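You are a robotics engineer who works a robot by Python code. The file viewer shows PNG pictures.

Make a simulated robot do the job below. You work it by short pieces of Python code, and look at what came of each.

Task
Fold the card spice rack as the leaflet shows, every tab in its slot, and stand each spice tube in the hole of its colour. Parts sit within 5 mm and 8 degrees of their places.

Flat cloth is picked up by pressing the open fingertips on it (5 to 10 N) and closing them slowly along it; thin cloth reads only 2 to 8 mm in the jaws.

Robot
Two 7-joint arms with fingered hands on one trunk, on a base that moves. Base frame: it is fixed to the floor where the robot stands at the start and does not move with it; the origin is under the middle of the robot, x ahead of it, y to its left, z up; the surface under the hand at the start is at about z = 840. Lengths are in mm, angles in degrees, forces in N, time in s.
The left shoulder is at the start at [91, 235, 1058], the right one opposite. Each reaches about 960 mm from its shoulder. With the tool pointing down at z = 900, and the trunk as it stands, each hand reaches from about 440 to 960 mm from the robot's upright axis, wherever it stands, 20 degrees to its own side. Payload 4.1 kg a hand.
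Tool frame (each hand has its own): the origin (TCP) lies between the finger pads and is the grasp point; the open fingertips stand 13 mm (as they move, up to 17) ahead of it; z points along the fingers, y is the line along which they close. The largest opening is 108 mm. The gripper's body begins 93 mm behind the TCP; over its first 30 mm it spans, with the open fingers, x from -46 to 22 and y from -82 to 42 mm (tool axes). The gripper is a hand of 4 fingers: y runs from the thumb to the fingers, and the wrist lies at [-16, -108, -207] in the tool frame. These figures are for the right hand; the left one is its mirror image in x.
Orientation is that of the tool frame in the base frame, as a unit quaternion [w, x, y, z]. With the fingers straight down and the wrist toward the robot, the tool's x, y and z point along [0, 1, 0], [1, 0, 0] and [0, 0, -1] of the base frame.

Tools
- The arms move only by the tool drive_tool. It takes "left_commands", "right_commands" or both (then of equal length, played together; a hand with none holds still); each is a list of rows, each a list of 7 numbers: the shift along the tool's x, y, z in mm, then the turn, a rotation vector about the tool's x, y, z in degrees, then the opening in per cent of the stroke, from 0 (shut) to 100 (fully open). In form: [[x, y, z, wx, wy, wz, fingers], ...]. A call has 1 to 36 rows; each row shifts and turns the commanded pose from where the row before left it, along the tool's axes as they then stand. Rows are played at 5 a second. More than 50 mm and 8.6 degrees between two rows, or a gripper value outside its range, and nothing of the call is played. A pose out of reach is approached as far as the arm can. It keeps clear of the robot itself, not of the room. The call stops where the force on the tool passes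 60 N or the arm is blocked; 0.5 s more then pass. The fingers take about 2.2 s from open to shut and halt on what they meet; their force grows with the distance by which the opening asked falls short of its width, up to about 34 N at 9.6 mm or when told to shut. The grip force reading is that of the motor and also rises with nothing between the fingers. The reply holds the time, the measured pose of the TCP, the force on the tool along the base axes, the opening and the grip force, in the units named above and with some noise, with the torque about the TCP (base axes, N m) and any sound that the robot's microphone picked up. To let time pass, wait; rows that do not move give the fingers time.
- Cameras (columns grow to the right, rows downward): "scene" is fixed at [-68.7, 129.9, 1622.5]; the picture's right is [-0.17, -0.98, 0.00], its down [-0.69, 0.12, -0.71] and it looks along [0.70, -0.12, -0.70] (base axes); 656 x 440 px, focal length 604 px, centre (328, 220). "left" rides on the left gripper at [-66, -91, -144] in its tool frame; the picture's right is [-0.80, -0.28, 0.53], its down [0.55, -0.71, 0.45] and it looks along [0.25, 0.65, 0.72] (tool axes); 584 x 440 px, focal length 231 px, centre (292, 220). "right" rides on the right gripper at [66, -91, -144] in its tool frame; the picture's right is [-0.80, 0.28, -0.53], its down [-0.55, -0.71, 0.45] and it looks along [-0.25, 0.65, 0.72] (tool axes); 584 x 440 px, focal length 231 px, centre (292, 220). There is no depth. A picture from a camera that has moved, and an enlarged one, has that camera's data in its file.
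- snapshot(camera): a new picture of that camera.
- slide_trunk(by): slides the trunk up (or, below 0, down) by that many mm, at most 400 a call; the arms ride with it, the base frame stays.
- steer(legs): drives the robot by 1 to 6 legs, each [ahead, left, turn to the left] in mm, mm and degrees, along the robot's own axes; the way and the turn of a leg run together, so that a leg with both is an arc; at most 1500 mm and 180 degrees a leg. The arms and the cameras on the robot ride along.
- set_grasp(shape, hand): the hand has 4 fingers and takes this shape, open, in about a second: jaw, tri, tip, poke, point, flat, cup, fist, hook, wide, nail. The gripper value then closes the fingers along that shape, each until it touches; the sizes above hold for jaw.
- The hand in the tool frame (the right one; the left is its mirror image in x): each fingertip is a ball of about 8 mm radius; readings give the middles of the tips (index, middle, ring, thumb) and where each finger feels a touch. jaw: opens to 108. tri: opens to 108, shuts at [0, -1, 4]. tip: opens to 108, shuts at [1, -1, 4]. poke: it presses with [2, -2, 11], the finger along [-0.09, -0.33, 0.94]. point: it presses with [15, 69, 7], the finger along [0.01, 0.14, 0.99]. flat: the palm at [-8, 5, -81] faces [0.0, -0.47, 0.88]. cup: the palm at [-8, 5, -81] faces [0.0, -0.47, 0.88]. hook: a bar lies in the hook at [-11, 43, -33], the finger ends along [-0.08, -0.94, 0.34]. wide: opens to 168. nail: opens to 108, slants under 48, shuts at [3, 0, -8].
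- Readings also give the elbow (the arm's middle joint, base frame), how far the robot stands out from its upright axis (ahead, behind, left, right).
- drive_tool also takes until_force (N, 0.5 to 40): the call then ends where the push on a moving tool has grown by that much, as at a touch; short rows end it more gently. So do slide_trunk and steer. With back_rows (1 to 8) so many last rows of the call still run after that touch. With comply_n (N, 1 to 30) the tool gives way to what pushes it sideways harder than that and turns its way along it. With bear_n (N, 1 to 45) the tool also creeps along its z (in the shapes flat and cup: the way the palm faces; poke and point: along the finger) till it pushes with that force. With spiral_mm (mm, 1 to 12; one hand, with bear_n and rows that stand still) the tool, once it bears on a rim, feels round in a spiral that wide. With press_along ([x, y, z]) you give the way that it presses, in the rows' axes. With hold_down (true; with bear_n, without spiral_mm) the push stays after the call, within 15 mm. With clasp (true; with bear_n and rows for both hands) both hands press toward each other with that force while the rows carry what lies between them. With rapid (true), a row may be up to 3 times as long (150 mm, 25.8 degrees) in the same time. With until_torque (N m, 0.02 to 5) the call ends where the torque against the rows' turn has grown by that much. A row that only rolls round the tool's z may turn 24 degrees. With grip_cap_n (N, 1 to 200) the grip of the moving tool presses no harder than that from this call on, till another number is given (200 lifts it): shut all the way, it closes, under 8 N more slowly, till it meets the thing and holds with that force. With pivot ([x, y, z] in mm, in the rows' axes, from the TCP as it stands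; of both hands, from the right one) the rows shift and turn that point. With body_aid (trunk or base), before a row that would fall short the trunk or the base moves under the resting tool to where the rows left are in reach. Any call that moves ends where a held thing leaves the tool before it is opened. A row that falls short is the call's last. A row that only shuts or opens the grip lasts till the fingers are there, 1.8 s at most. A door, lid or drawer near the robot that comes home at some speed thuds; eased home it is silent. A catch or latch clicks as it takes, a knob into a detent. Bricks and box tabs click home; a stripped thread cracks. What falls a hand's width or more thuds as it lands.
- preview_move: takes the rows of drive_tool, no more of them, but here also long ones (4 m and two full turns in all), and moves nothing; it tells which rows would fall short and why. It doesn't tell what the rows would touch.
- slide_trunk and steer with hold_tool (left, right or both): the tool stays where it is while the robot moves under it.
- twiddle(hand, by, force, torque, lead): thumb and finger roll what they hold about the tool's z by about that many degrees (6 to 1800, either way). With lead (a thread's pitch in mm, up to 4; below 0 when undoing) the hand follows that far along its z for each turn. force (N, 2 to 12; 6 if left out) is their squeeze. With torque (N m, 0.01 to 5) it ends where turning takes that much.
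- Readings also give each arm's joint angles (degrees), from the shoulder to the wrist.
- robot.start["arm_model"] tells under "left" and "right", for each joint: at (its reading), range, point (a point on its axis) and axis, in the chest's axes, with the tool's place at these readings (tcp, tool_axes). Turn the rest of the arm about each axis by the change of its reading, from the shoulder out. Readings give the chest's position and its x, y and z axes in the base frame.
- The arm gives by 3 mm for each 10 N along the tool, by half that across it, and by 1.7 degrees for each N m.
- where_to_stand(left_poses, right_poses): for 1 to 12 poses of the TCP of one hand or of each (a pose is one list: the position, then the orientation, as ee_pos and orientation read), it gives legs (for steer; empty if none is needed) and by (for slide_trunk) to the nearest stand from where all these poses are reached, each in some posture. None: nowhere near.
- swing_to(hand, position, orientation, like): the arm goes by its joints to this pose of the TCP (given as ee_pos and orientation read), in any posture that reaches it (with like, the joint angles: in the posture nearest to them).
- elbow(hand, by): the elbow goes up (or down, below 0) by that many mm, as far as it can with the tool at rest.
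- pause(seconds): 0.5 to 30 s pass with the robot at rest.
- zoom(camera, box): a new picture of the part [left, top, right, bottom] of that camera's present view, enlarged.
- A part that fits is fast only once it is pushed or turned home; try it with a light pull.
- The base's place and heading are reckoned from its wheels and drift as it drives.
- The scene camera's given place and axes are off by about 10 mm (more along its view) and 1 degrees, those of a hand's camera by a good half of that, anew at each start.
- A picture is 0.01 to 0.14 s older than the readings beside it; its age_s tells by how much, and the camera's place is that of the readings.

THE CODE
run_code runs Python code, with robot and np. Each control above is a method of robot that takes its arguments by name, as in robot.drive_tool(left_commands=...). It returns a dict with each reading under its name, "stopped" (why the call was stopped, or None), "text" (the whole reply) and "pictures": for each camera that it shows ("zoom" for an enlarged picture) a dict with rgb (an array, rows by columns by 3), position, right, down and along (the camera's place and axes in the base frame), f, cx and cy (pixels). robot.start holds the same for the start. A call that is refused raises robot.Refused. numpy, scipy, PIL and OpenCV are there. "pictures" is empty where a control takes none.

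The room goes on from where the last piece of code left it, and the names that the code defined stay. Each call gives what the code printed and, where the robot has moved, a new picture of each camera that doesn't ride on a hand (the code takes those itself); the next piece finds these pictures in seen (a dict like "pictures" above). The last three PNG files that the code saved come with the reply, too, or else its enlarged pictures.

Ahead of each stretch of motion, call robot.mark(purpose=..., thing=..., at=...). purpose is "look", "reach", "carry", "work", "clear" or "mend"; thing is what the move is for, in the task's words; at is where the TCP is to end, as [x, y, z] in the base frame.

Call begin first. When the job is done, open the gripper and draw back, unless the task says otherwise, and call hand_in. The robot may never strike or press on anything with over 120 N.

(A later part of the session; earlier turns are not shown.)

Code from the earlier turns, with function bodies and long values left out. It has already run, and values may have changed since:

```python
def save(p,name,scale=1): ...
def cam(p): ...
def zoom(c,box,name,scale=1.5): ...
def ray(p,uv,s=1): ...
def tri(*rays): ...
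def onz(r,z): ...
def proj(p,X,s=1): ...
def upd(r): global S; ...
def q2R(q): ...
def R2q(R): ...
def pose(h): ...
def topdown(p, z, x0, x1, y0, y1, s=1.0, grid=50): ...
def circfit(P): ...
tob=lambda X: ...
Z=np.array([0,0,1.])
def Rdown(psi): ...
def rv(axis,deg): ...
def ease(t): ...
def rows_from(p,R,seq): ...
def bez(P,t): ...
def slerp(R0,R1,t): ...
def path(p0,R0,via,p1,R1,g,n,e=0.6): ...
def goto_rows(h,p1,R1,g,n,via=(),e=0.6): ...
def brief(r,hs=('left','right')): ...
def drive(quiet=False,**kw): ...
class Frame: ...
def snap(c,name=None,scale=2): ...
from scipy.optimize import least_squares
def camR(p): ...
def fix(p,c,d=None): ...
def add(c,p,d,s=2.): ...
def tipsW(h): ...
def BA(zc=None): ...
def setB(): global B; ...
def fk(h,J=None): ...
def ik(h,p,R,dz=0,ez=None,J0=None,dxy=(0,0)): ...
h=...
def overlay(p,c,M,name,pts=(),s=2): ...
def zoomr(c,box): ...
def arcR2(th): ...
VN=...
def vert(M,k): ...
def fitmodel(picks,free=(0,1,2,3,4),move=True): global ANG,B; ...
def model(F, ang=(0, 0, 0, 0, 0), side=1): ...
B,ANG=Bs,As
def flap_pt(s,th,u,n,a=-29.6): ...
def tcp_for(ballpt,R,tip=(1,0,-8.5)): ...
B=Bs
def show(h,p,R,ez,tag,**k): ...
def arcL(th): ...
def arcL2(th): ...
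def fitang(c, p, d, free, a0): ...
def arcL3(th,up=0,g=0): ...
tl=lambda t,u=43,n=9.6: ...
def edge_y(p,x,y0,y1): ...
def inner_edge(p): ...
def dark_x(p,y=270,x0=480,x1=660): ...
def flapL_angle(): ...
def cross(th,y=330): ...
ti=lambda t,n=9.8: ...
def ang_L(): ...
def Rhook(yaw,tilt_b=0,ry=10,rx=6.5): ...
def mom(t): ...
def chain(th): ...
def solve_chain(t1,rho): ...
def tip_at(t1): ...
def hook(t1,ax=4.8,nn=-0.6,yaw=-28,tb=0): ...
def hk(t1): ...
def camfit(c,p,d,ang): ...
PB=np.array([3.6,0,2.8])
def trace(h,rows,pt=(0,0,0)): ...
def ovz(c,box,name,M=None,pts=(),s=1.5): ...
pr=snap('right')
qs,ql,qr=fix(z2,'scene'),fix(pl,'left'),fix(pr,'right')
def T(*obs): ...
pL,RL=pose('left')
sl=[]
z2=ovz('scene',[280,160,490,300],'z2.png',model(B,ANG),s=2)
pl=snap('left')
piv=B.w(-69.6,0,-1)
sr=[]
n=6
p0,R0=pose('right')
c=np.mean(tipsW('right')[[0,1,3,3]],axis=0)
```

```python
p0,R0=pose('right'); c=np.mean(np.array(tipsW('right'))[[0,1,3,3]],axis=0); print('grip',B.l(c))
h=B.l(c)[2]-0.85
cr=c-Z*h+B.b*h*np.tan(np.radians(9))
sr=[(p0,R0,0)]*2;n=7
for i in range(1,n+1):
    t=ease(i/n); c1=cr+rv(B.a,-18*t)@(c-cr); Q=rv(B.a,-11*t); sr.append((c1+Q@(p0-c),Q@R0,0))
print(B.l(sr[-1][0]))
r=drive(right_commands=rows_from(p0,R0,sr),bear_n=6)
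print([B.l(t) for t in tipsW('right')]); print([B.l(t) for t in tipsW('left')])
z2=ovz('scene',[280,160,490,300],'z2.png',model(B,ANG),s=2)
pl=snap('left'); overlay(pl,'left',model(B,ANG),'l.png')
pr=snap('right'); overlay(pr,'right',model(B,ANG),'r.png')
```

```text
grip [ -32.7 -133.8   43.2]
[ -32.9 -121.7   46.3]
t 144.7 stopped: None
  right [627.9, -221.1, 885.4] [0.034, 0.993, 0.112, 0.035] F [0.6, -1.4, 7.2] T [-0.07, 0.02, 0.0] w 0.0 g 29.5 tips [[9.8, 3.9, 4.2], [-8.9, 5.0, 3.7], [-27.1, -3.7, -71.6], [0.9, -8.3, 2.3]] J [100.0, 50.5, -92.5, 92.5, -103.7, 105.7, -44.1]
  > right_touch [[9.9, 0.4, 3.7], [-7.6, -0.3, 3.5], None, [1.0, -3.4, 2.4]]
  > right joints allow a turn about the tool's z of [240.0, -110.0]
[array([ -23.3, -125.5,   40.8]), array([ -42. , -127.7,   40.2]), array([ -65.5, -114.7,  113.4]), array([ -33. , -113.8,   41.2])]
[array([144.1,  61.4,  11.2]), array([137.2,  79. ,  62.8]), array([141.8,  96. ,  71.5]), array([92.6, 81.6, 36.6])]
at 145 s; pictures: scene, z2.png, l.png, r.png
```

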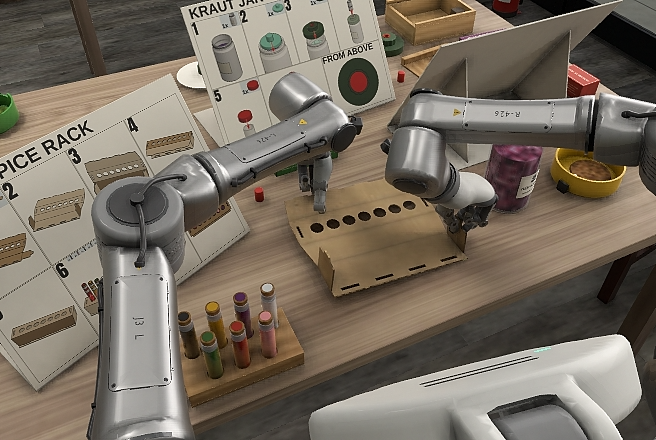

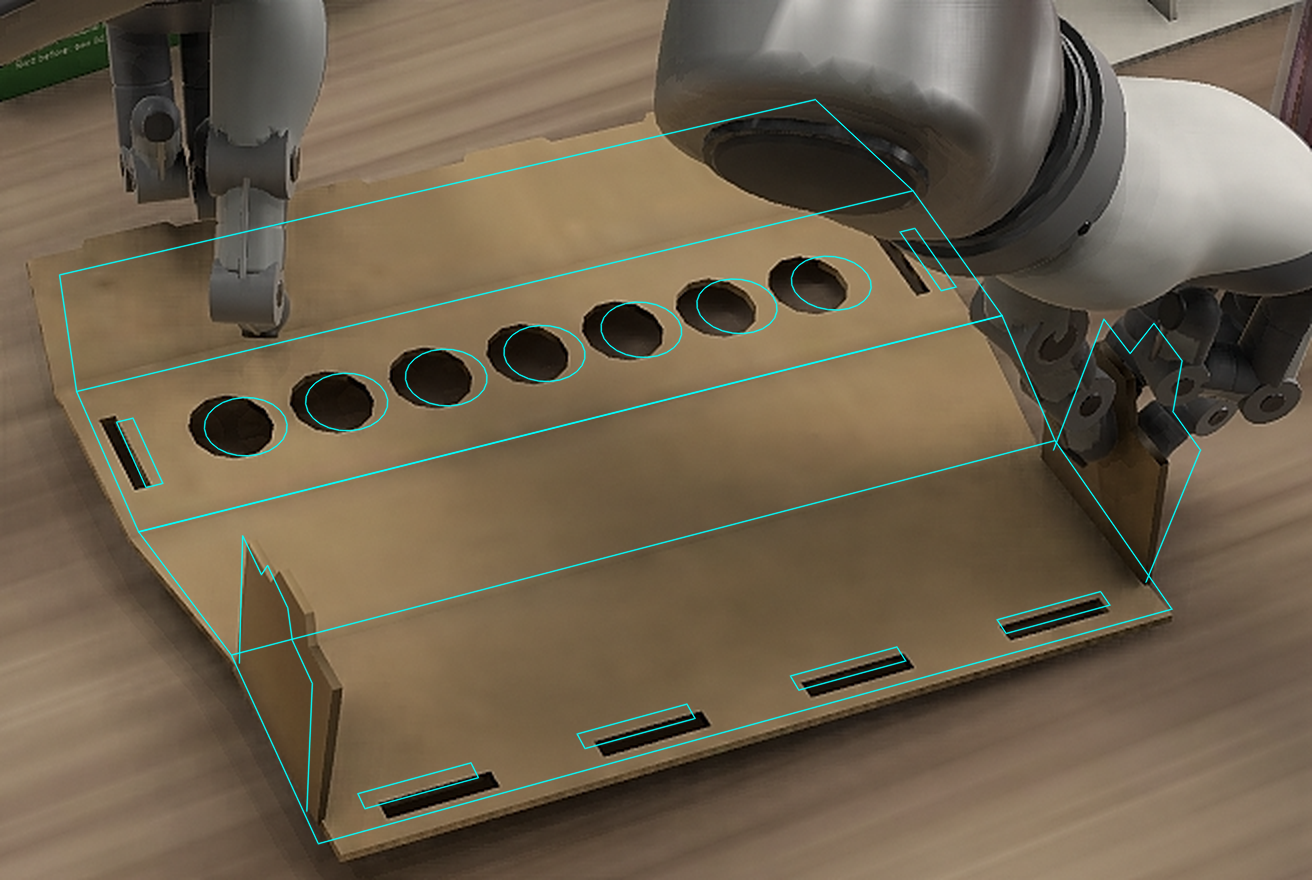

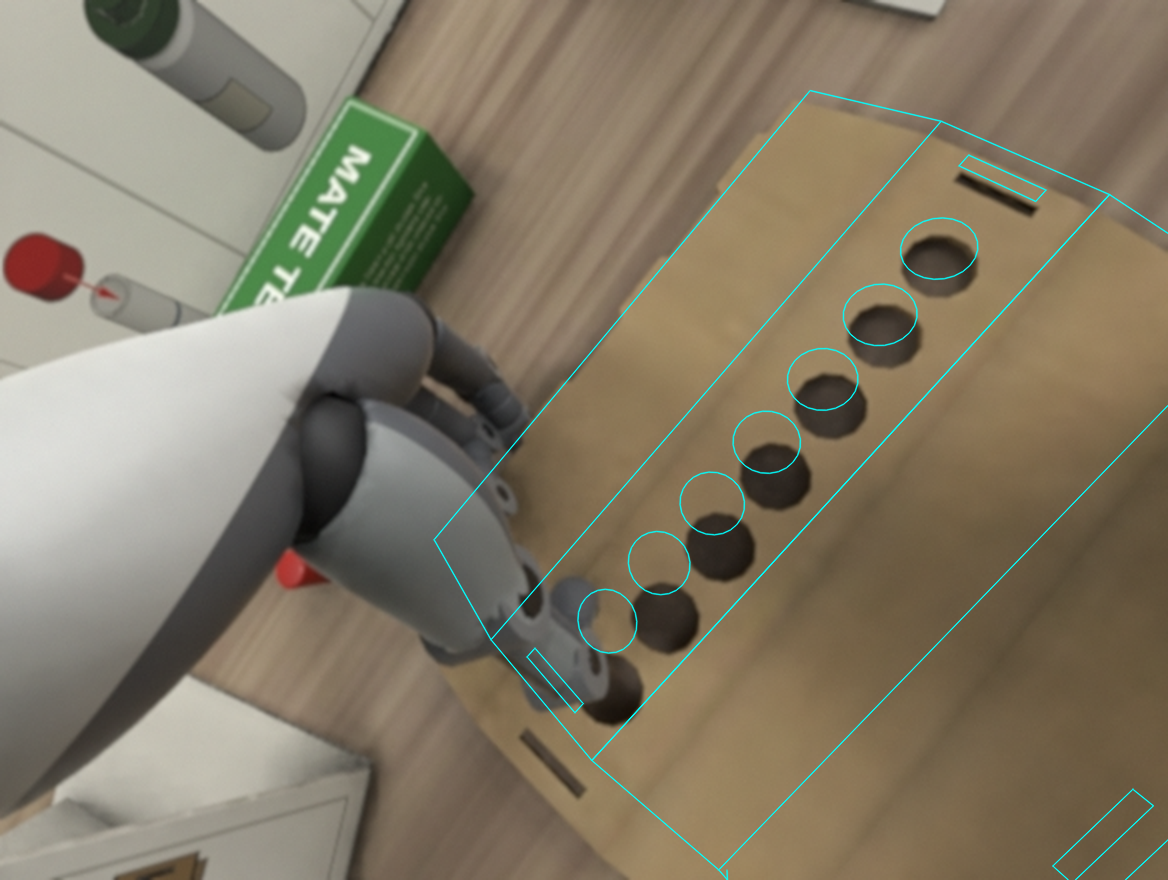

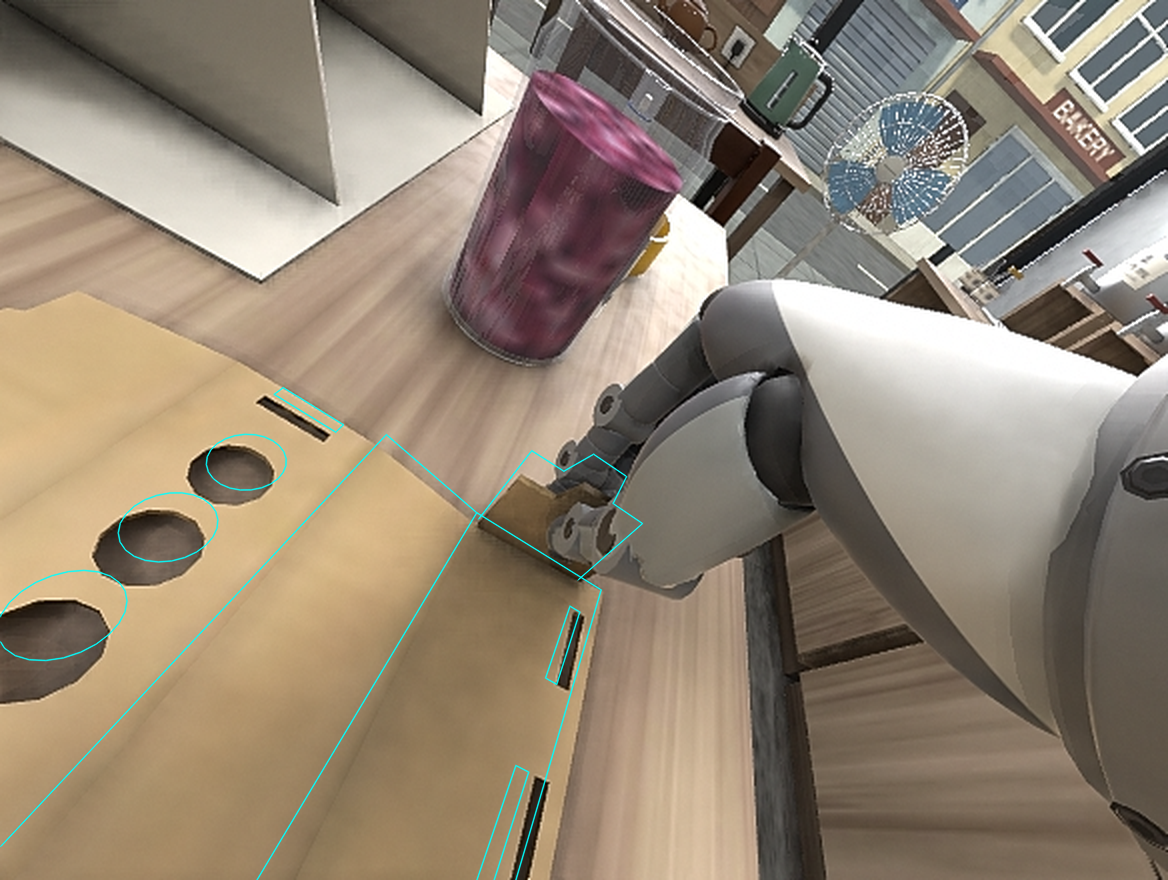

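```python
class F6:
    def __init__(s,O,psi,pitch=0,roll=0):
        s.O=np.array(O,float); s.psi=psi; s.R=rv(Z,psi)@rv([0,1,0],-pitch)@rv([1,0,0],roll); s.a=s.R[:,0]; s.b=s.R[:,1]; s.pitch=pitch; s.roll=roll
    def w(s,a,b,z): return s.O+s.R@np.array([a,b,z],float)
    def l(s,X): return s.R.T@(np.array(X,float)-s.O)
def vert2(M,k):
    return vert(M,k)
def fit6(picks,free,a0,side=1,flat=False,B0=None,wt=0.01):
    B0=B0 or B
    qs=[(fix(p,c),d) for c,p,d in picks]
    def un(x):
        a=np.array(a0,float); a[list(free)]=x[6:]; return F6([x[0],x[1],x[2]],x[3],x[4],x[5]),a
    x0=np.r_[B0.O[:2],841.3,B0.psi,0,0,np.array(a0,float)[list(free)]]
    def res(x):
        F,a=un(x); Mi=model(F,a,1); Mo=model(F,a,-1); o=[]
        for q,d in qs:
            for k,uv in d.items():
                X=vert(Mo,k[1:]) if k[0]=='o' else vert(Mi,k); o+=list((proj(q,X,2)-uv)*np.linalg.norm(X-q['position'])/q['f']/2)
        w=5 if flat else 0.05
        return np.r_[o,(x-x0)*np.r_[wt,wt,w,wt,w,w,[0.005]*len(free)]]
    s=least_squares(res,x0); F,a=un(s.x); print('O',F.O,'psi,pitch,roll',s.x[3:6],'ang',a,'res',s.fun[:-len(x0)]); return F,a
F,A=fit6([('scene',z2,{'FL':(340,857),'FR':(1171,615),'FEl':(26,260),'H0':(231,427),'H3':(528,354),'H6':(808,285),'Lon':(333,690),'Ron':(1161,462)}),
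     ('left',pl,{'FEr':(806,103),'H6':(939,266),'H3':(775,477),'H1':(665,618)}),
     ('right',pr,{'FEr':(78,292),'H6':(231,474),'H5':(149,547),'Rof':(520,482)})],(0,1,2,3,4),[91,97,5,2,0])
print([F.l(t) for t in tipsW('left')])
M=model(F,A); print([B.l(X) for X in M['front']],[B.l(X) for X in M['floor']])
z2=ovz('scene',[280,160,490,300],'z2.png',M,s=2)
```

```text
O [631.  -91.3 849.9] psi,pitch,roll [13.5  0.7  3.5] ang [ 88.3  96.8  10.9 -21.8  25. ] res [ 0.3 -0.3 -0.8 -1.3  0.6  0.2 -0.2 -0.6 -0.5 -1.1 -0.6 -1.6  0.3  0.9 -0.2  0.3 -3.8 -2.3 -0.9  0.2 -0.5  0.4 -0.4  0.8  2.5  0.6  0.9  1.4  1.5  1.7 -0.3 -0.4]
[array([156.4,  45.3,  -2.2]), array([151.4,  66.5,  48.3]), array([157.3,  83.6,  55.9]), array([106.7,  70.5,  22.4])]
[array([ 91.6, 147.7,  18.9]), array([140.5, 140.3,  31.1]), array([ 157.7, -109.4,   15.6]), array([ 110.2, -121.8,    2.3])] [array([-17.5, 130.5,  18.3]), array([-86.9, 125.4,  17.4]), array([ -69.7, -124.1,    2. ]), array([  -0.3, -119.7,    2.9]), array([-17.5, 130.5,  18.3])]
at 145 s; pictures: z2.png
```

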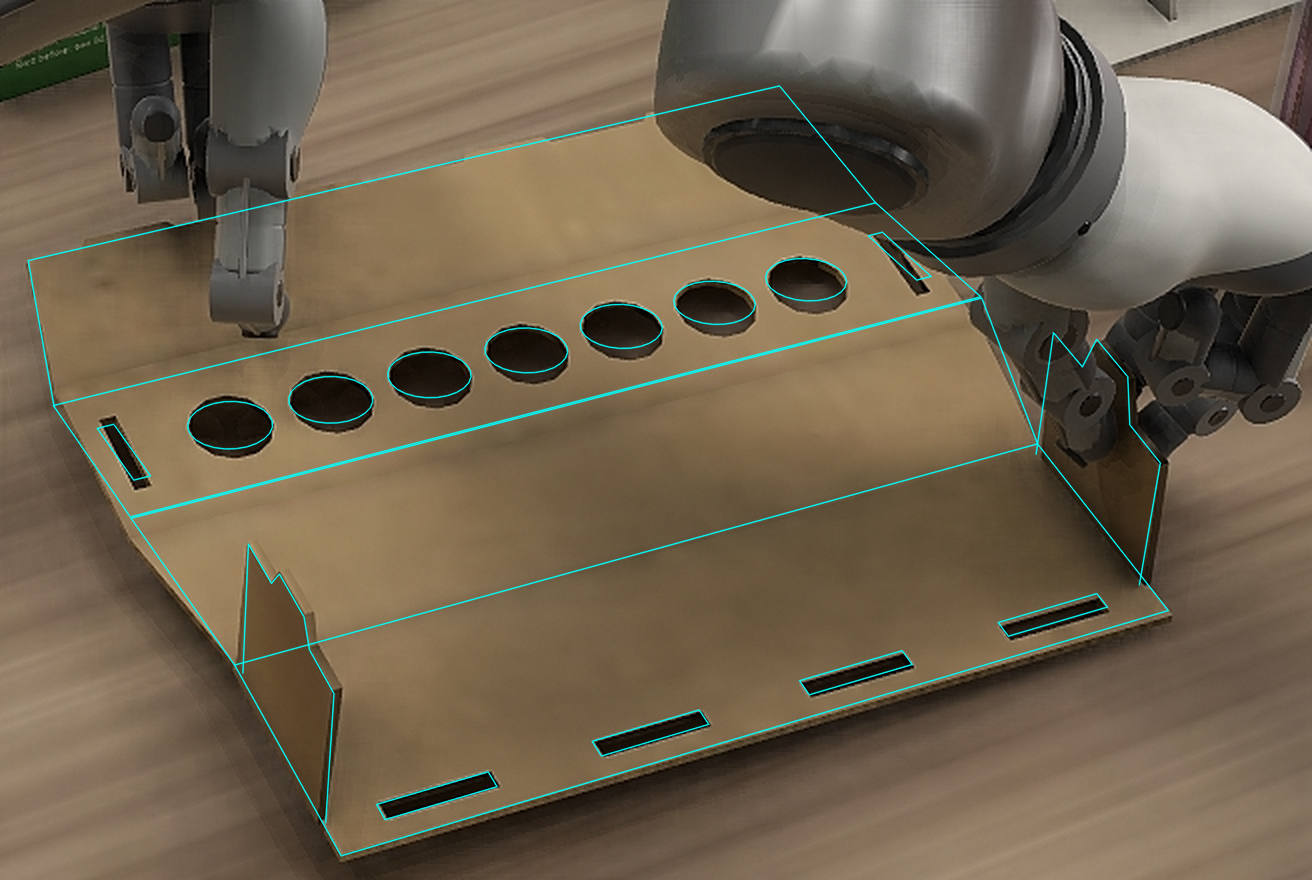

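```python
B=Frame([631,-91.3,841.3],13.5)
pL,RL=pose('left')
rl=goto_rows('left',pL-B.a*13+B.b*3-Z*0.7,RL,41,4)
robot.mark(purpose='reach',thing='far edge of the card sheet, from below',at=(pL-B.a*13+B.b*3).tolist())
r=drive(left_commands=rl)
p0,R0=pose('right')
robot.mark(purpose='clear',thing='right end flap of the card rack',at=(p0-B.b*6+Z*3).tolist())
sr=[(p0+Z*0.7,R0,3),(p0+Z*1.4-B.b*1,R0,8),(p0+Z*2-B.b*3,R0,15),(p0+Z*2.5-B.b*5,R0,23),(p0+Z*3-B.b*6,R0,30)]
r=drive(right_commands=rows_from(p0,R0,sr))
print([B.l(t) for t in tipsW('right')]); print([B.l(t) for t in tipsW('left')])
A=np.array([91,90,4,2,0.])
z2=ovz('scene',[280,160,490,300],'z2.png',model(B,A),s=2)
pl=snap('left'); overlay(pl,'left',model(B,A),'l.png')
z1=ovz('right',[200,220,320,310],'z1.png',model(B,A),s=2)
```

```text
t 146.0 stopped: None
  left [730.3, -4.1, 859.1] [-0.135, 0.743, 0.633, -0.173] F [1.2, 1.0, 0.9] T [0.0, 0.0, 0.09] w 45.1 g 0.0 tips [[0.4, 29.8, -7.0], [9.6, -3.3, -50.5], [26.4, -8.3, -59.4], [0.8, -31.2, -7.7]] J [93.2, 29.2, -80.7, 71.4, 91.5, -74.1, 53.8]
  > left_touch [[-3.2, 40.3, -23.9], [10.9, 29.2, -24.4], None, None]
  > right_touch [[10.1, -0.1, 3.9], [-8.6, 0.3, 3.1], None, [1.0, -3.6, 2.1]]
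  > left joints allow a turn about the tool's z of [60.0, -30.0]
t 148.1 stopped: None
  right [628.0, -226.5, 885.2] [0.031, 0.993, 0.112, 0.034] F [0.2, -0.4, 0.8] T [0.02, 0.01, 0.0] w 32.1 g 0.0 tips [[9.4, 23.6, 4.2], [-9.0, 23.5, 4.1], [-27.0, -7.1, -60.0], [-1.8, -25.3, 3.0]] J [103.7, 50.9, -98.2, 92.7, -100.8, 101.7, -43.8]
  > right joints allow a turn about the tool's z of [240.0, -110.0]
[array([ -25.2, -154.7,   41.9]), array([ -43.5, -154.4,   40.9]), array([ -64.9, -119.3,  101.5]), array([ -35.8, -105.7,   39.1])]
[array([144.1,  50. ,  11.5]), array([138.4,  67.1,  63.9]), array([144.2,  83.7,  72.6]), array([93.8, 74.1, 37. ])]
at 148 s; pictures: scene, z2.png, l.png, z1.png
```

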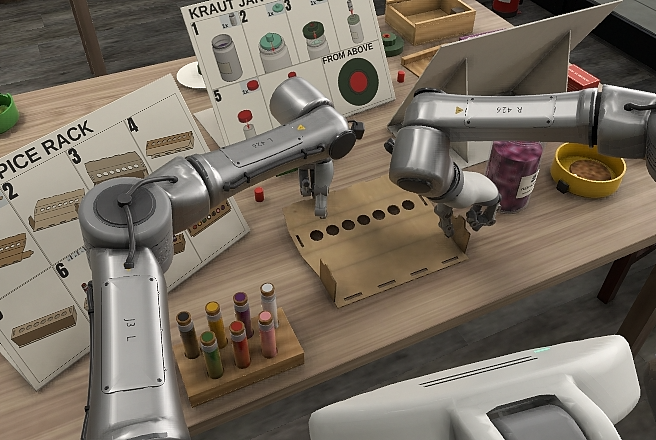

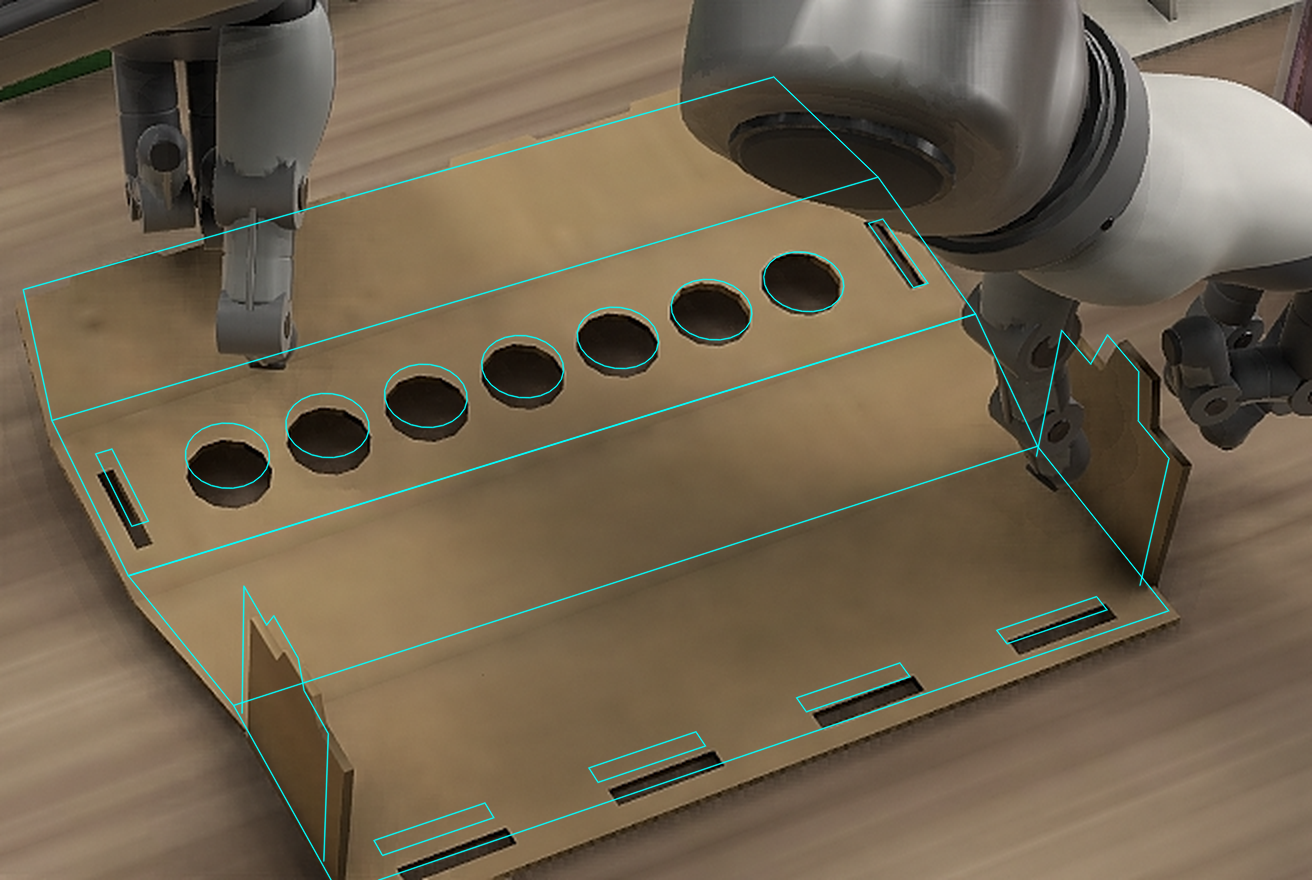

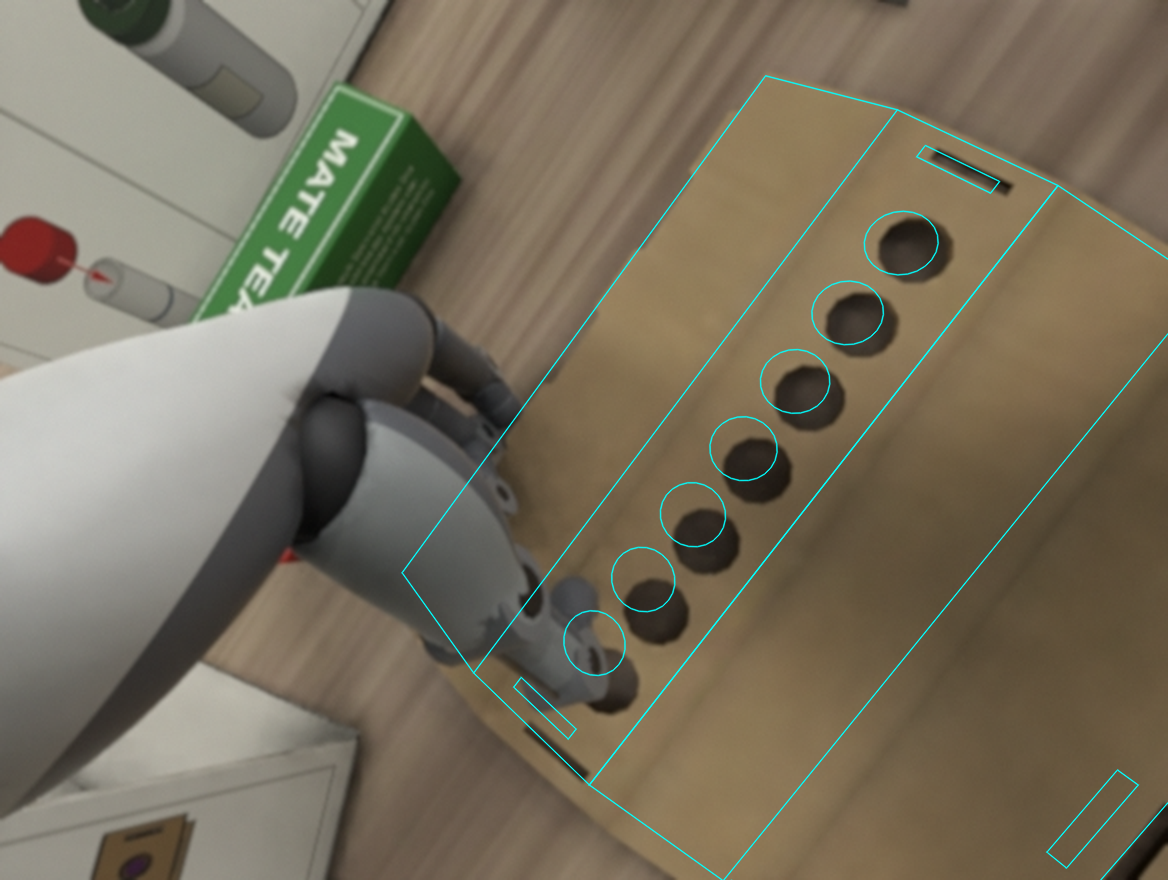

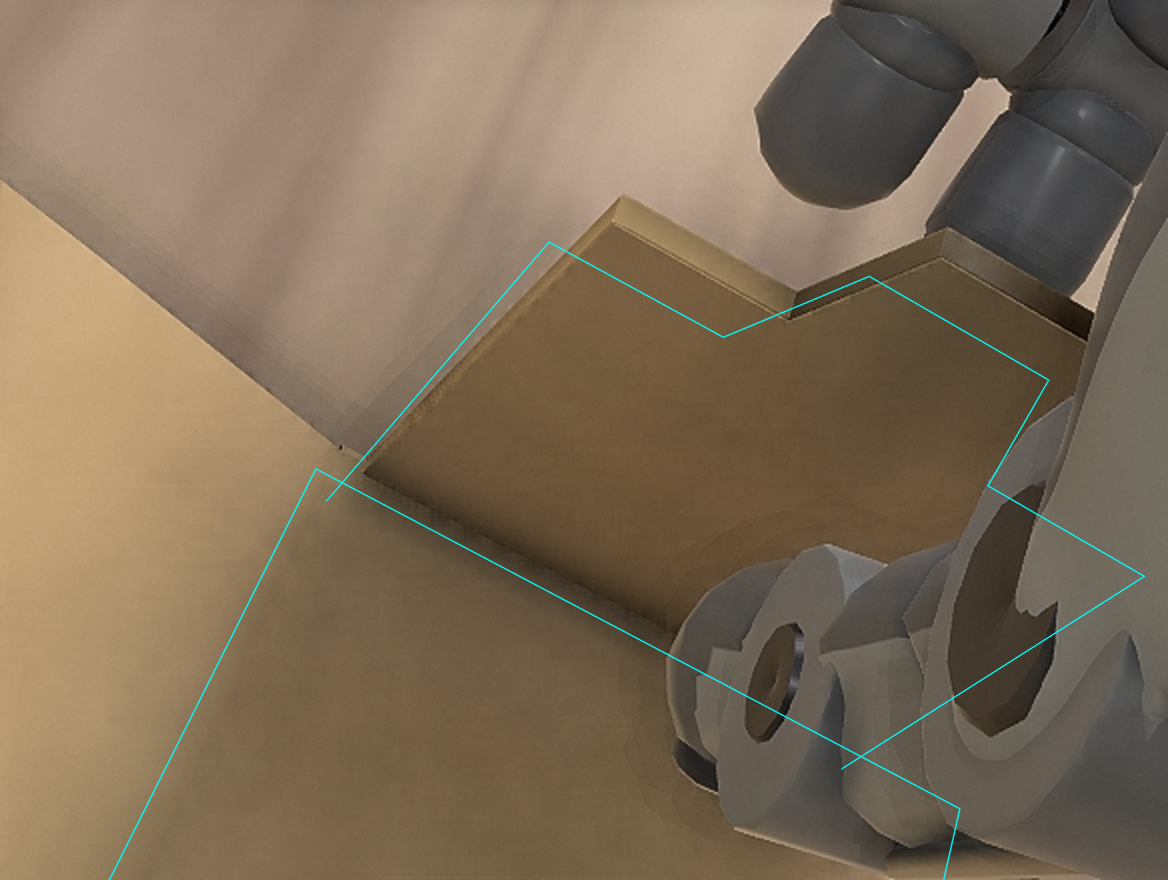

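```python
def fit6(picks,free,a0,flat=False,B0=None,wt=0.01,wa=0.1):
    B0=B0 or B
    qs=[(fix(p,c),d) for c,p,d in picks]
    def un(x):
        a=np.array(a0,float); a[list(free)]=x[6:]; return F6([x[0],x[1],x[2]],x[3],x[4],x[5]),a
    x0=np.r_[B0.O[:2],841.3,B0.psi,0,0,np.array(a0,float)[list(free)]]
    def res(x):
        F,a=un(x); Mi=model(F,a,1); Mo=model(F,a,-1); o=[]
        for q,d in qs:
            for k,uv in d.items():
                X=vert(Mo,k[1:]) if k[0]=='o' else vert(Mi,k); o+=list((proj(q,X,2)-uv)*np.linalg.norm(X-q['position'])/q['f']/2)
        w=5 if flat else 0.05
        return np.r_[o,(x-x0)*np.r_[wt,wt,w,wt,w,w,[0.005 if i<2 else wa for i in free]]]
    s=least_squares(res,x0); F,a=un(s.x); print('O',F.O,'psi,pitch,roll',s.x[3:6],'ang',a,'res',s.fun[:-len(x0)]); return F,a
print(VN)
z3=ovz('scene',[275,170,495,320],'z3.png',None,s=2)
z4=ovz('left',[200,150,320,240],'z4.png',None,s=1.5)
pr=snap('right','r.png')
```

```text
{'BL': ('floor', 0), 'FL': ('floor', 1), 'FR': ('floor', 2), 'BR': ('floor', 3), 'BTl': ('back', 1), 'BTr': ('back', 2), 'TFl': ('top', 1), 'TFr': ('top', 2), 'FEl': ('front', 1), 'FEr': ('front', 2), 'Lhf': ('L', 0), 'Lof': ('L', 1), 'Ltbf': ('L', 2), 'Lttf': ('L', 3), 'Lttn': ('L', 4), 'Ltbn': ('L', 5), 'Lon': ('L', 6), 'Lhn': ('L', 7), 'Rhf': ('R', 0), 'Rof': ('R', 1), 'Rtbf': ('R', 2), 'Rttf': ('R', 3), 'Rttn': ('R', 4), 'Rtbn': ('R', 5), 'Ron': ('R', 6), 'Rhn': ('R', 7), 's00': ('fs0', 0), 's01': ('fs0', 1), 's02': ('fs0', 2), 's03': ('fs0', 3), 's10': ('fs1', 0), 's11': ('fs1', 1), 's12': ('fs1', 2), 's13': ('fs1', 3), 's20': ('fs2', 0), 's21': ('fs2', 1), 's22': ('fs2', 2), 's23': ('fs2', 3), 's30': ('fs3', 0), 's31': ('fs3', 1), 's32': ('fs3', 2), 's33': ('fs3', 3)}
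at 148 s; pictures: z3.png, z4.png, r.png
```

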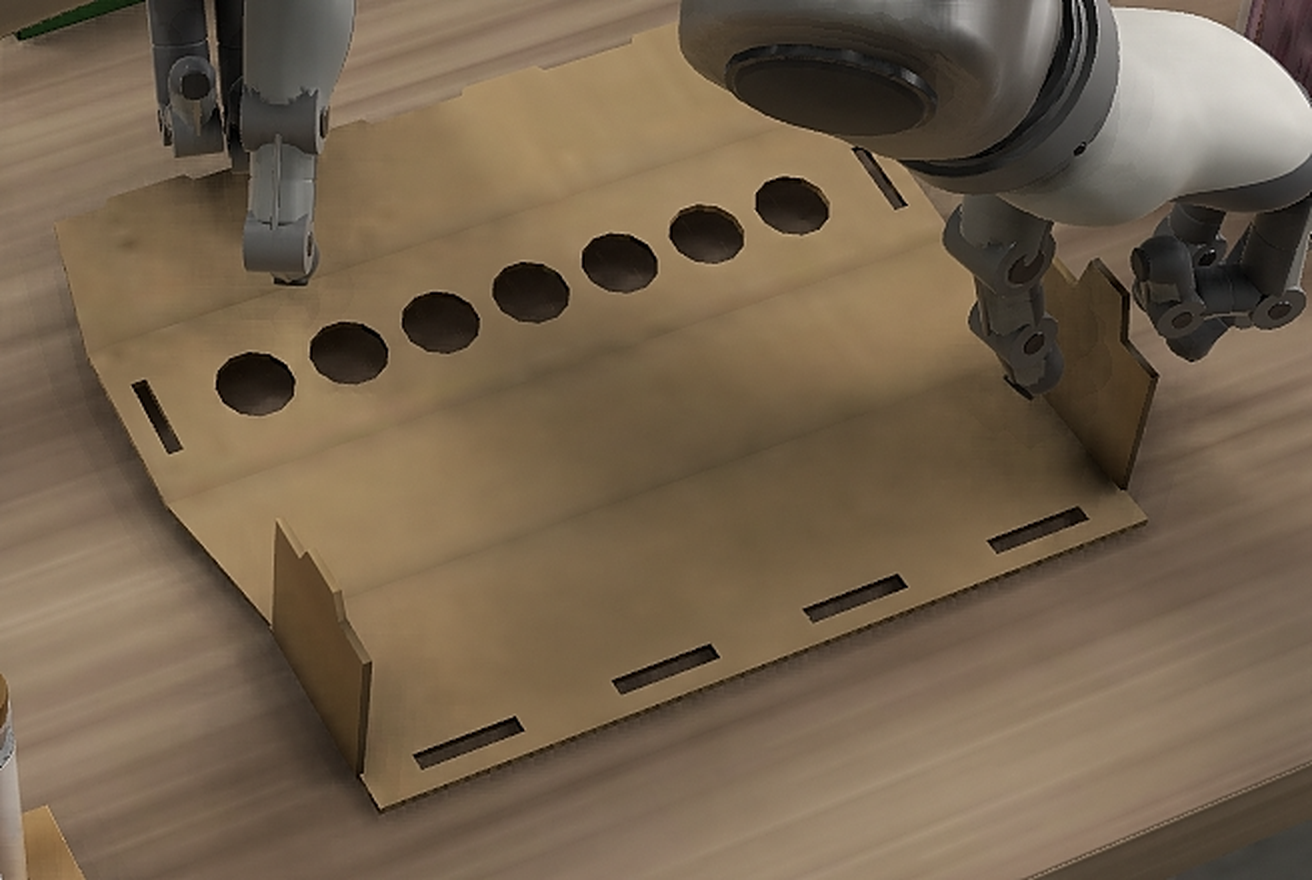

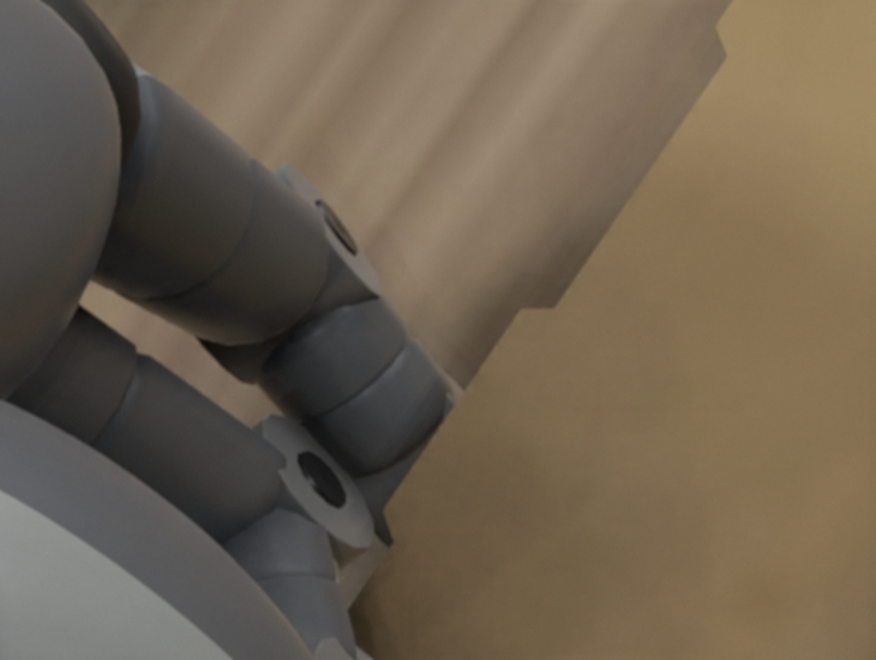

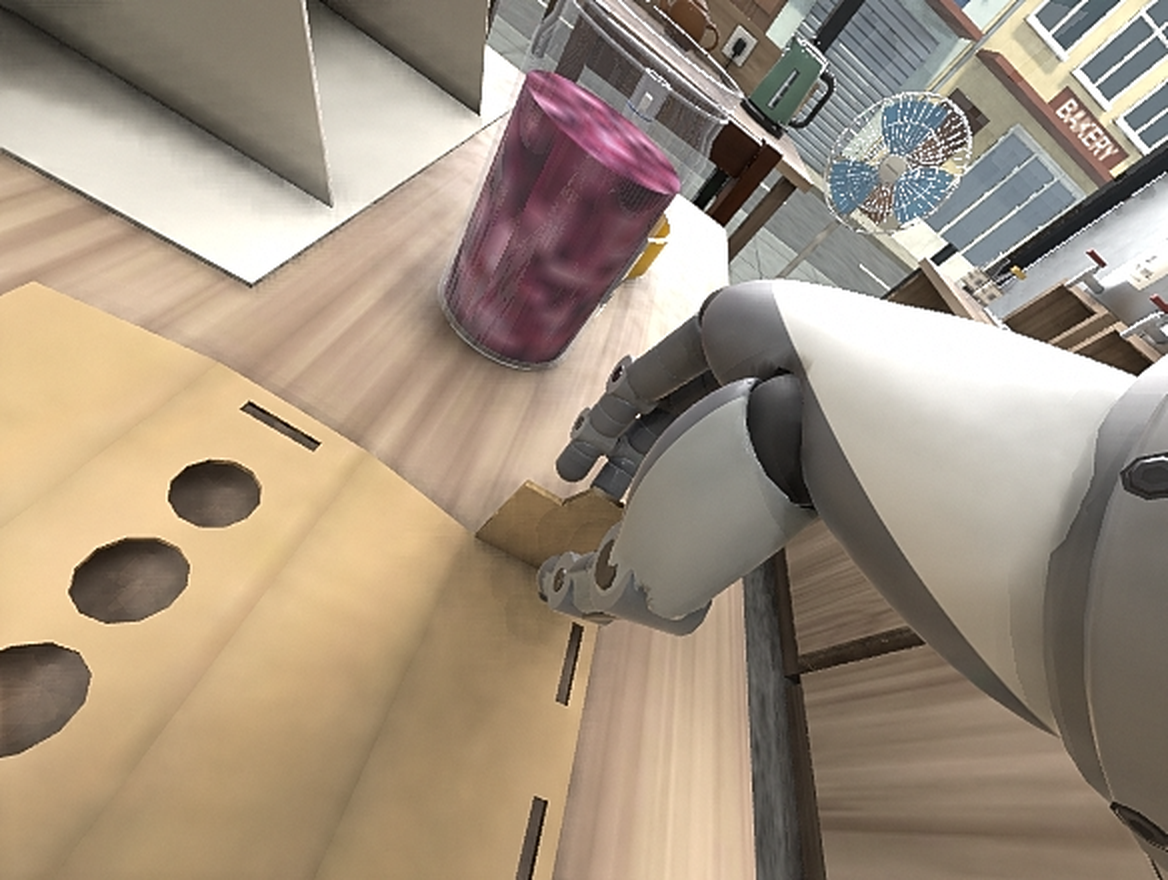

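```python
F,A=fit6([('scene',z3,{'FL':(381,807),'FR':(1147,520),'FEl':(55,223),'H0':(255,383),'H3':(531,292),'H6':(792,205),'Lon':(371,662),'oLon':(362,665),'Lof':(282,519),'oLof':(275,521),'Ron':(1151,378),'oRon':(1159,376),'Rttn':(1122,292),'oRttn':(1129,290),'oRttf':(1099,258),'BTl':(168,505),'s03':(413,757),'s01':(523,729),'s33':(988,542),'s31':(1087,518)} and {'FL':(381,807),'FR':(1147,520),'FEl':(55,223),'H0':(255,383),'H3':(531,292),'H6':(792,205),'Lon':(371,662),'oLon':(362,665),'Lof':(282,519),'oLof':(275,521),'Ron':(1151,378),'oRon':(1159,376),'Rttn':(1122,292),'oRttn':(1129,290),'oRttf':(1099,258),'BTl':(168,505),'s00':(413,757),'s02':(523,729),'s30':(988,542),'s32':(1087,518)}),
     ('left',pl,{'H6':(915,250),'H3':(757,471),'H1':(656,612)}),
     ('right',pr,{'FEr':(33,282),'H6':(214,493),'H5':(129,580)}),
     ('right',z1,{'Rof':(613,223),'oRof':(625,195),'Rttf':(942,258),'oRttf':(947,228)})],(0,1,2,3,4),[91,90,3,1,0])
print([F.l(t) for t in tipsW('left')])
M=model(F,A); print([F.l(X) for X in M['front']])
z3=ovz('scene',[275,170,495,320],'z3.png',M,s=2)
z1=ovz('right',[200,220,320,310],'z1.png',M,s=1.5)
```

```text
O [624.4 -92.1 842.9] psi,pitch,roll [15.6  2.  -0.3] ang [91.  88.1  3.7  6.4 -4. ] res [-0.   0.7 -0.3 -1.4 -0.3 -1.7  0.2 -0.8 -0.  -1.5  0.  -2.   0.2  0.3 -0.1  0.5  0.7  0.3 -0.1  0.7  0.5 -1.1  0.7 -1.4  0.8  0.1  1.3 -0.1  1.  -1.1 -0.4 -0.3 -0.4
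 -0.1  0.1  0.7 -0.5 -1.2  0.4 -0.7 -1.4 -1.5 -0.7 -1.4 -0.3 -1.6 -0.6  1.   1.8  2.6  2.   2.9 -0.5  1.8 -0.5  1.6 -0.6  1.3 -0.4  1.2]
[array([152.7,  43.5,   4.9]), array([149.4,  60.5,  57.5]), array([156.1,  76.9,  66.1]), array([104.2,  69.3,  32.3])]
[array([111.2, 135.3,  15.9]), array([160.8, 125.4,  21.2]), array([ 160.8, -125.4,   21.2]), array([ 111.2, -135.3,   15.9])]
at 148 s; pictures: z3.png, z1.png
```

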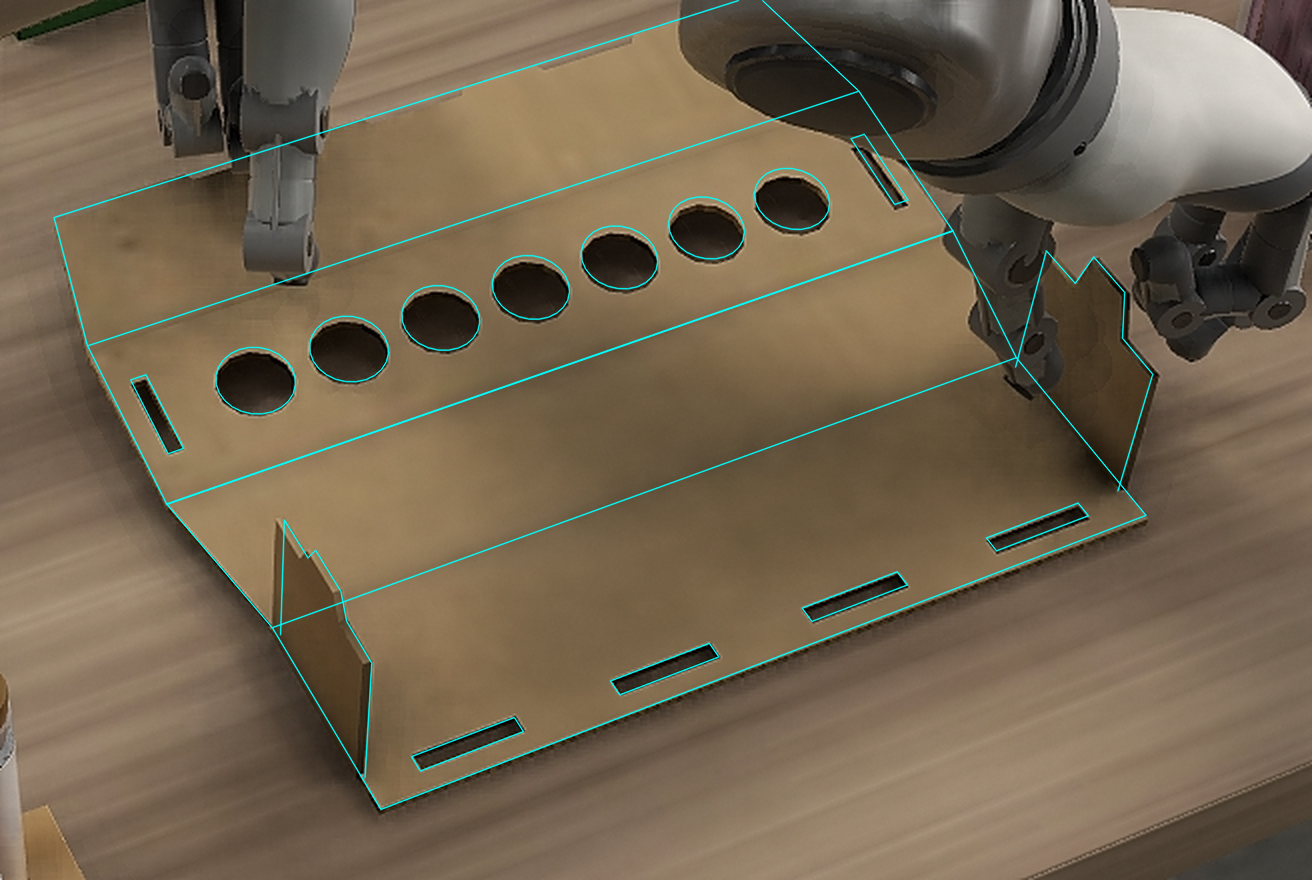

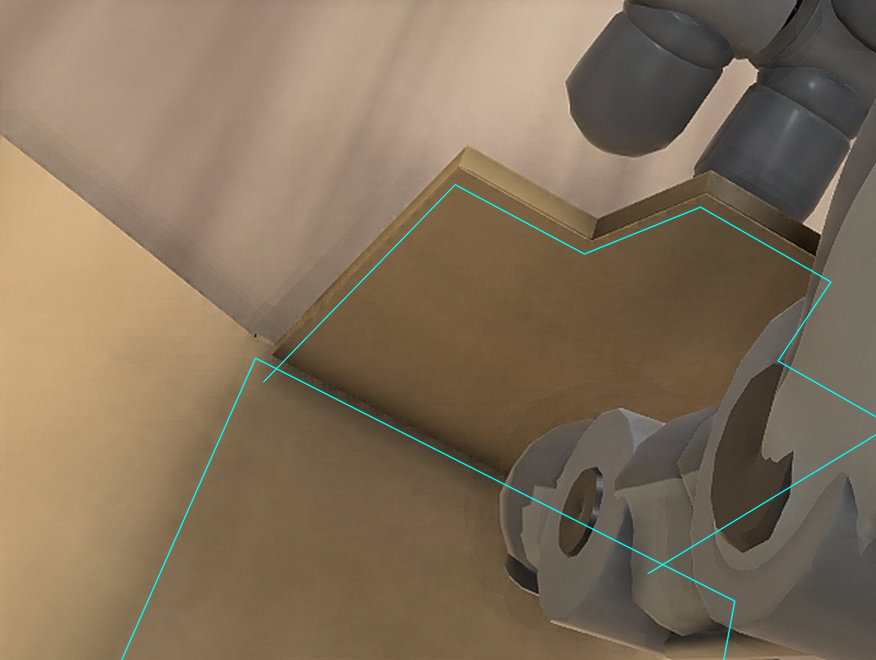

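```python
B=Frame([624.6,-92.1,841.3],15.6); ANG=np.array([91,88,5,3,0.])
print(PB)
Rh=rv(B.b,-35)@Rdown(B.psi+22)
hb=B.w(-33,-55,10)
ph=hb+Z*55-Rh@PB
p0,R0=pose('right')
seq=[(p0+Z*10,R0,32),(p0+Z*26,R0,32)]
seq+=path(p0+Z*26,R0,[p0+Z*75,ph+Z*50-B.b*25],ph,Rh,32,19,e=0.35)
rr=rows_from(p0,R0,seq)
print(np.abs(np.array(rr)).max(0),max(np.linalg.norm(r[3:6]) for r in rr))
for pt in ([9,23.6,4.2],[-9,23.5,4],[-1.8,-25.3,3]): print(trace('right',rr,pt)[::2,:3].T)
print(robot.preview_move(right_commands=rr)['text'])
```

```text
[3.6 0.  2.8]
[ 5.4  3.5 15.9  1.7  1.6  6.8 32. ] 7.19055970797006
[[ -24.8  -23.1  -19.3  -15.3  -11.9   -9.5   -8.6   -9.2  -10.9  -13.4  -15.9]
 [-154.6 -153.8 -149.9 -142.1 -130.2 -114.8  -97.3  -79.7  -63.8  -50.7  -41.2]
 [  51.9   73.8   86.2   97.8  106.7  111.4  111.3  106.4   97.6   86.5   75.2]]
[[ -42.8  -41.1  -36.9  -31.8  -26.4  -21.1  -16.7  -13.4  -11.4  -10.6  -10.6]
 [-153.7 -154.2 -153.4 -149.1 -140.7 -128.5 -113.4  -97.2  -81.7  -68.2  -57.9]
 [  51.    72.7   84.8   96.2  105.2  110.4  111.   107.2   99.6   89.6   79.2]]
[[ -33.2  -35.   -39.   -43.4  -47.6  -51.1  -53.3  -54.1  -53.6  -52.2  -50.4]
 [-105.3 -105.3 -104.4 -102.   -98.1  -92.9  -87.2  -81.5  -76.4  -72.3  -69.5]
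 [  49.1   69.7   79.2   87.3   92.5   93.8   91.    84.3   74.6   63.4   52.5]]
every row is in reach
right fingertips at the last pose, as now bent (base frame): [[622.0, -136.0, 917.0], [632.0, -150.0, 921.0], [586.0, -192.0, 961.0], [596.0, -173.0, 894.0]]
at 148 s; pictures: scene
```

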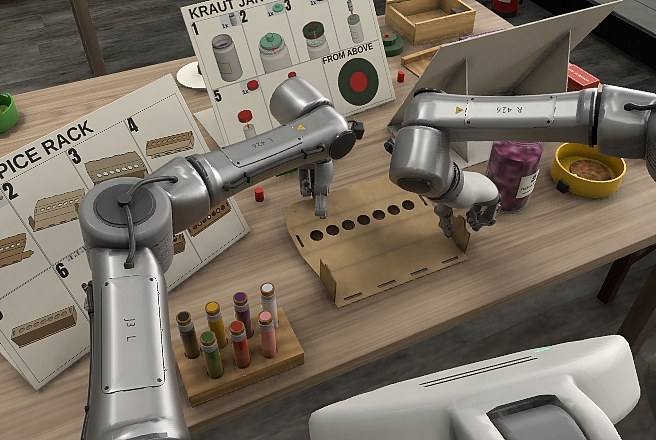

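```python
robot.mark(purpose='reach',thing='floor of the card rack, to hold it down',at=(hb-Rh@PB).tolist())
r=drive(right_commands=rr)
r=upd(robot.set_grasp(shape='poke',hand='right')); brief(r,['right'])
p0,R0=pose('right')
rr=goto_rows('right',hb+Z*5-Rh@PB,Rh,100,5)
r=drive(right_commands=rr)
p0,R0=pose('right'); dn=(R0.T@(-Z)).tolist()
robot.mark(purpose='work',thing='floor of the card rack: hold it down',at=(hb-Rh@PB).tolist())
r=drive(right_commands=[[0]*6+[100]]*6,bear_n=23,hold_down=True,press_along=dn)
print([B.l(t) for t in tipsW('right')]); print([B.l(t) for t in tipsW('left')])
z3=ovz('scene',[275,170,495,320],'z3.png',model(B,ANG),s=2)
pl=snap('left'); overlay(pl,'left',model(B,ANG),'l.png')
pr=snap('right'); overlay(pr,'right',model(B,ANG),'r.png')
```

```text
t 152.7 stopped: None
  right [609.8, -157.8, 910.8] [0.227, 0.42, 0.856, 0.197] F [-0.2, 0.7, 0.7] T [0.03, 0.0, 0.02] w 34.6 g 0.1 tips [[9.7, 25.0, 3.7], [-9.5, 24.9, 4.0], [-27.0, -7.1, -60.0], [-1.8, -25.3, 3.0]] J [100.8, 77.4, -99.8, 131.2, -163.7, 37.6, -96.4]
  > right joints allow a turn about the tool's z of [360.0, -90.0]
t 154.3 stopped: None
  right [610.2, -159.5, 910.9] [0.226, 0.422, 0.856, 0.197] F [-0.2, -0.5, -0.7] T [0.03, 0.0, -0.03] w 0.0 g 0.1 tips [[3.0, 2.0, 3.5], [-9.8, -4.0, -45.3], [-27.3, -7.7, -55.0], [7.2, -0.8, -42.9]] J [100.8, 77.6, -99.8, 131.2, -163.8, 37.5, -96.2]
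t 155.8 stopped: None
  right [608.7, -155.8, 856.9] [0.223, 0.423, 0.855, 0.201] F [-0.5, 0.6, -0.7] T [0.0, 0.02, 0.03] w 0.0 g 0.0 tips [[3.0, -1.2, 3.5], [-9.1, -3.6, -50.9], [-27.1, -8.2, -60.3], [5.4, -4.3, -43.6]] J [75.4, 75.8, -78.4, 130.1, -164.7, 39.9, -107.6]
  > right joints allow a turn about the tool's z of [30.0, -100.0]
t 157.5 stopped: None
  right [606.5, -155.3, 848.2] [0.228, 0.42, 0.854, 0.206] F [-5.0, -2.4, 19.5] T [0.09, -0.09, 0.04] w 0.0 g 0.0 tips [[2.7, 5.0, 4.4], [-9.1, -3.6, -50.9], [-27.1, -8.2, -60.3], [5.4, -4.3, -43.6]] J [68.5, 75.2, -72.0, 129.6, -164.9, 39.5, -111.3]
  > left_mean force [0.19, 0.02, -0.31]
  > left_touch [[-3.2, 40.4, -22.9], None, None, None]
  > right_mean force [-2.36, -2.23, 14.75]
  > right_still pressing with 23
  > right_touch [[3.0, 4.6, 9.9], None, None, None]
  > right joints allow a turn about the tool's z of [20.0, -100.0]
[array([-28.9, -51.6,   5.5]), array([-64.1, -66. ,  48.2]), array([-67.6, -84.4,  57.2]), array([-64.8, -52.7,  38.8])]
[array([151.8,  42.9,  11.6]), array([146.2,  61.1,  63.8]), array([152.6,  77.6,  72.5]), array([103.6,  68.3,  37.8])]
at 157 s; pictures: scene, z3.png, l.png, r.png
```

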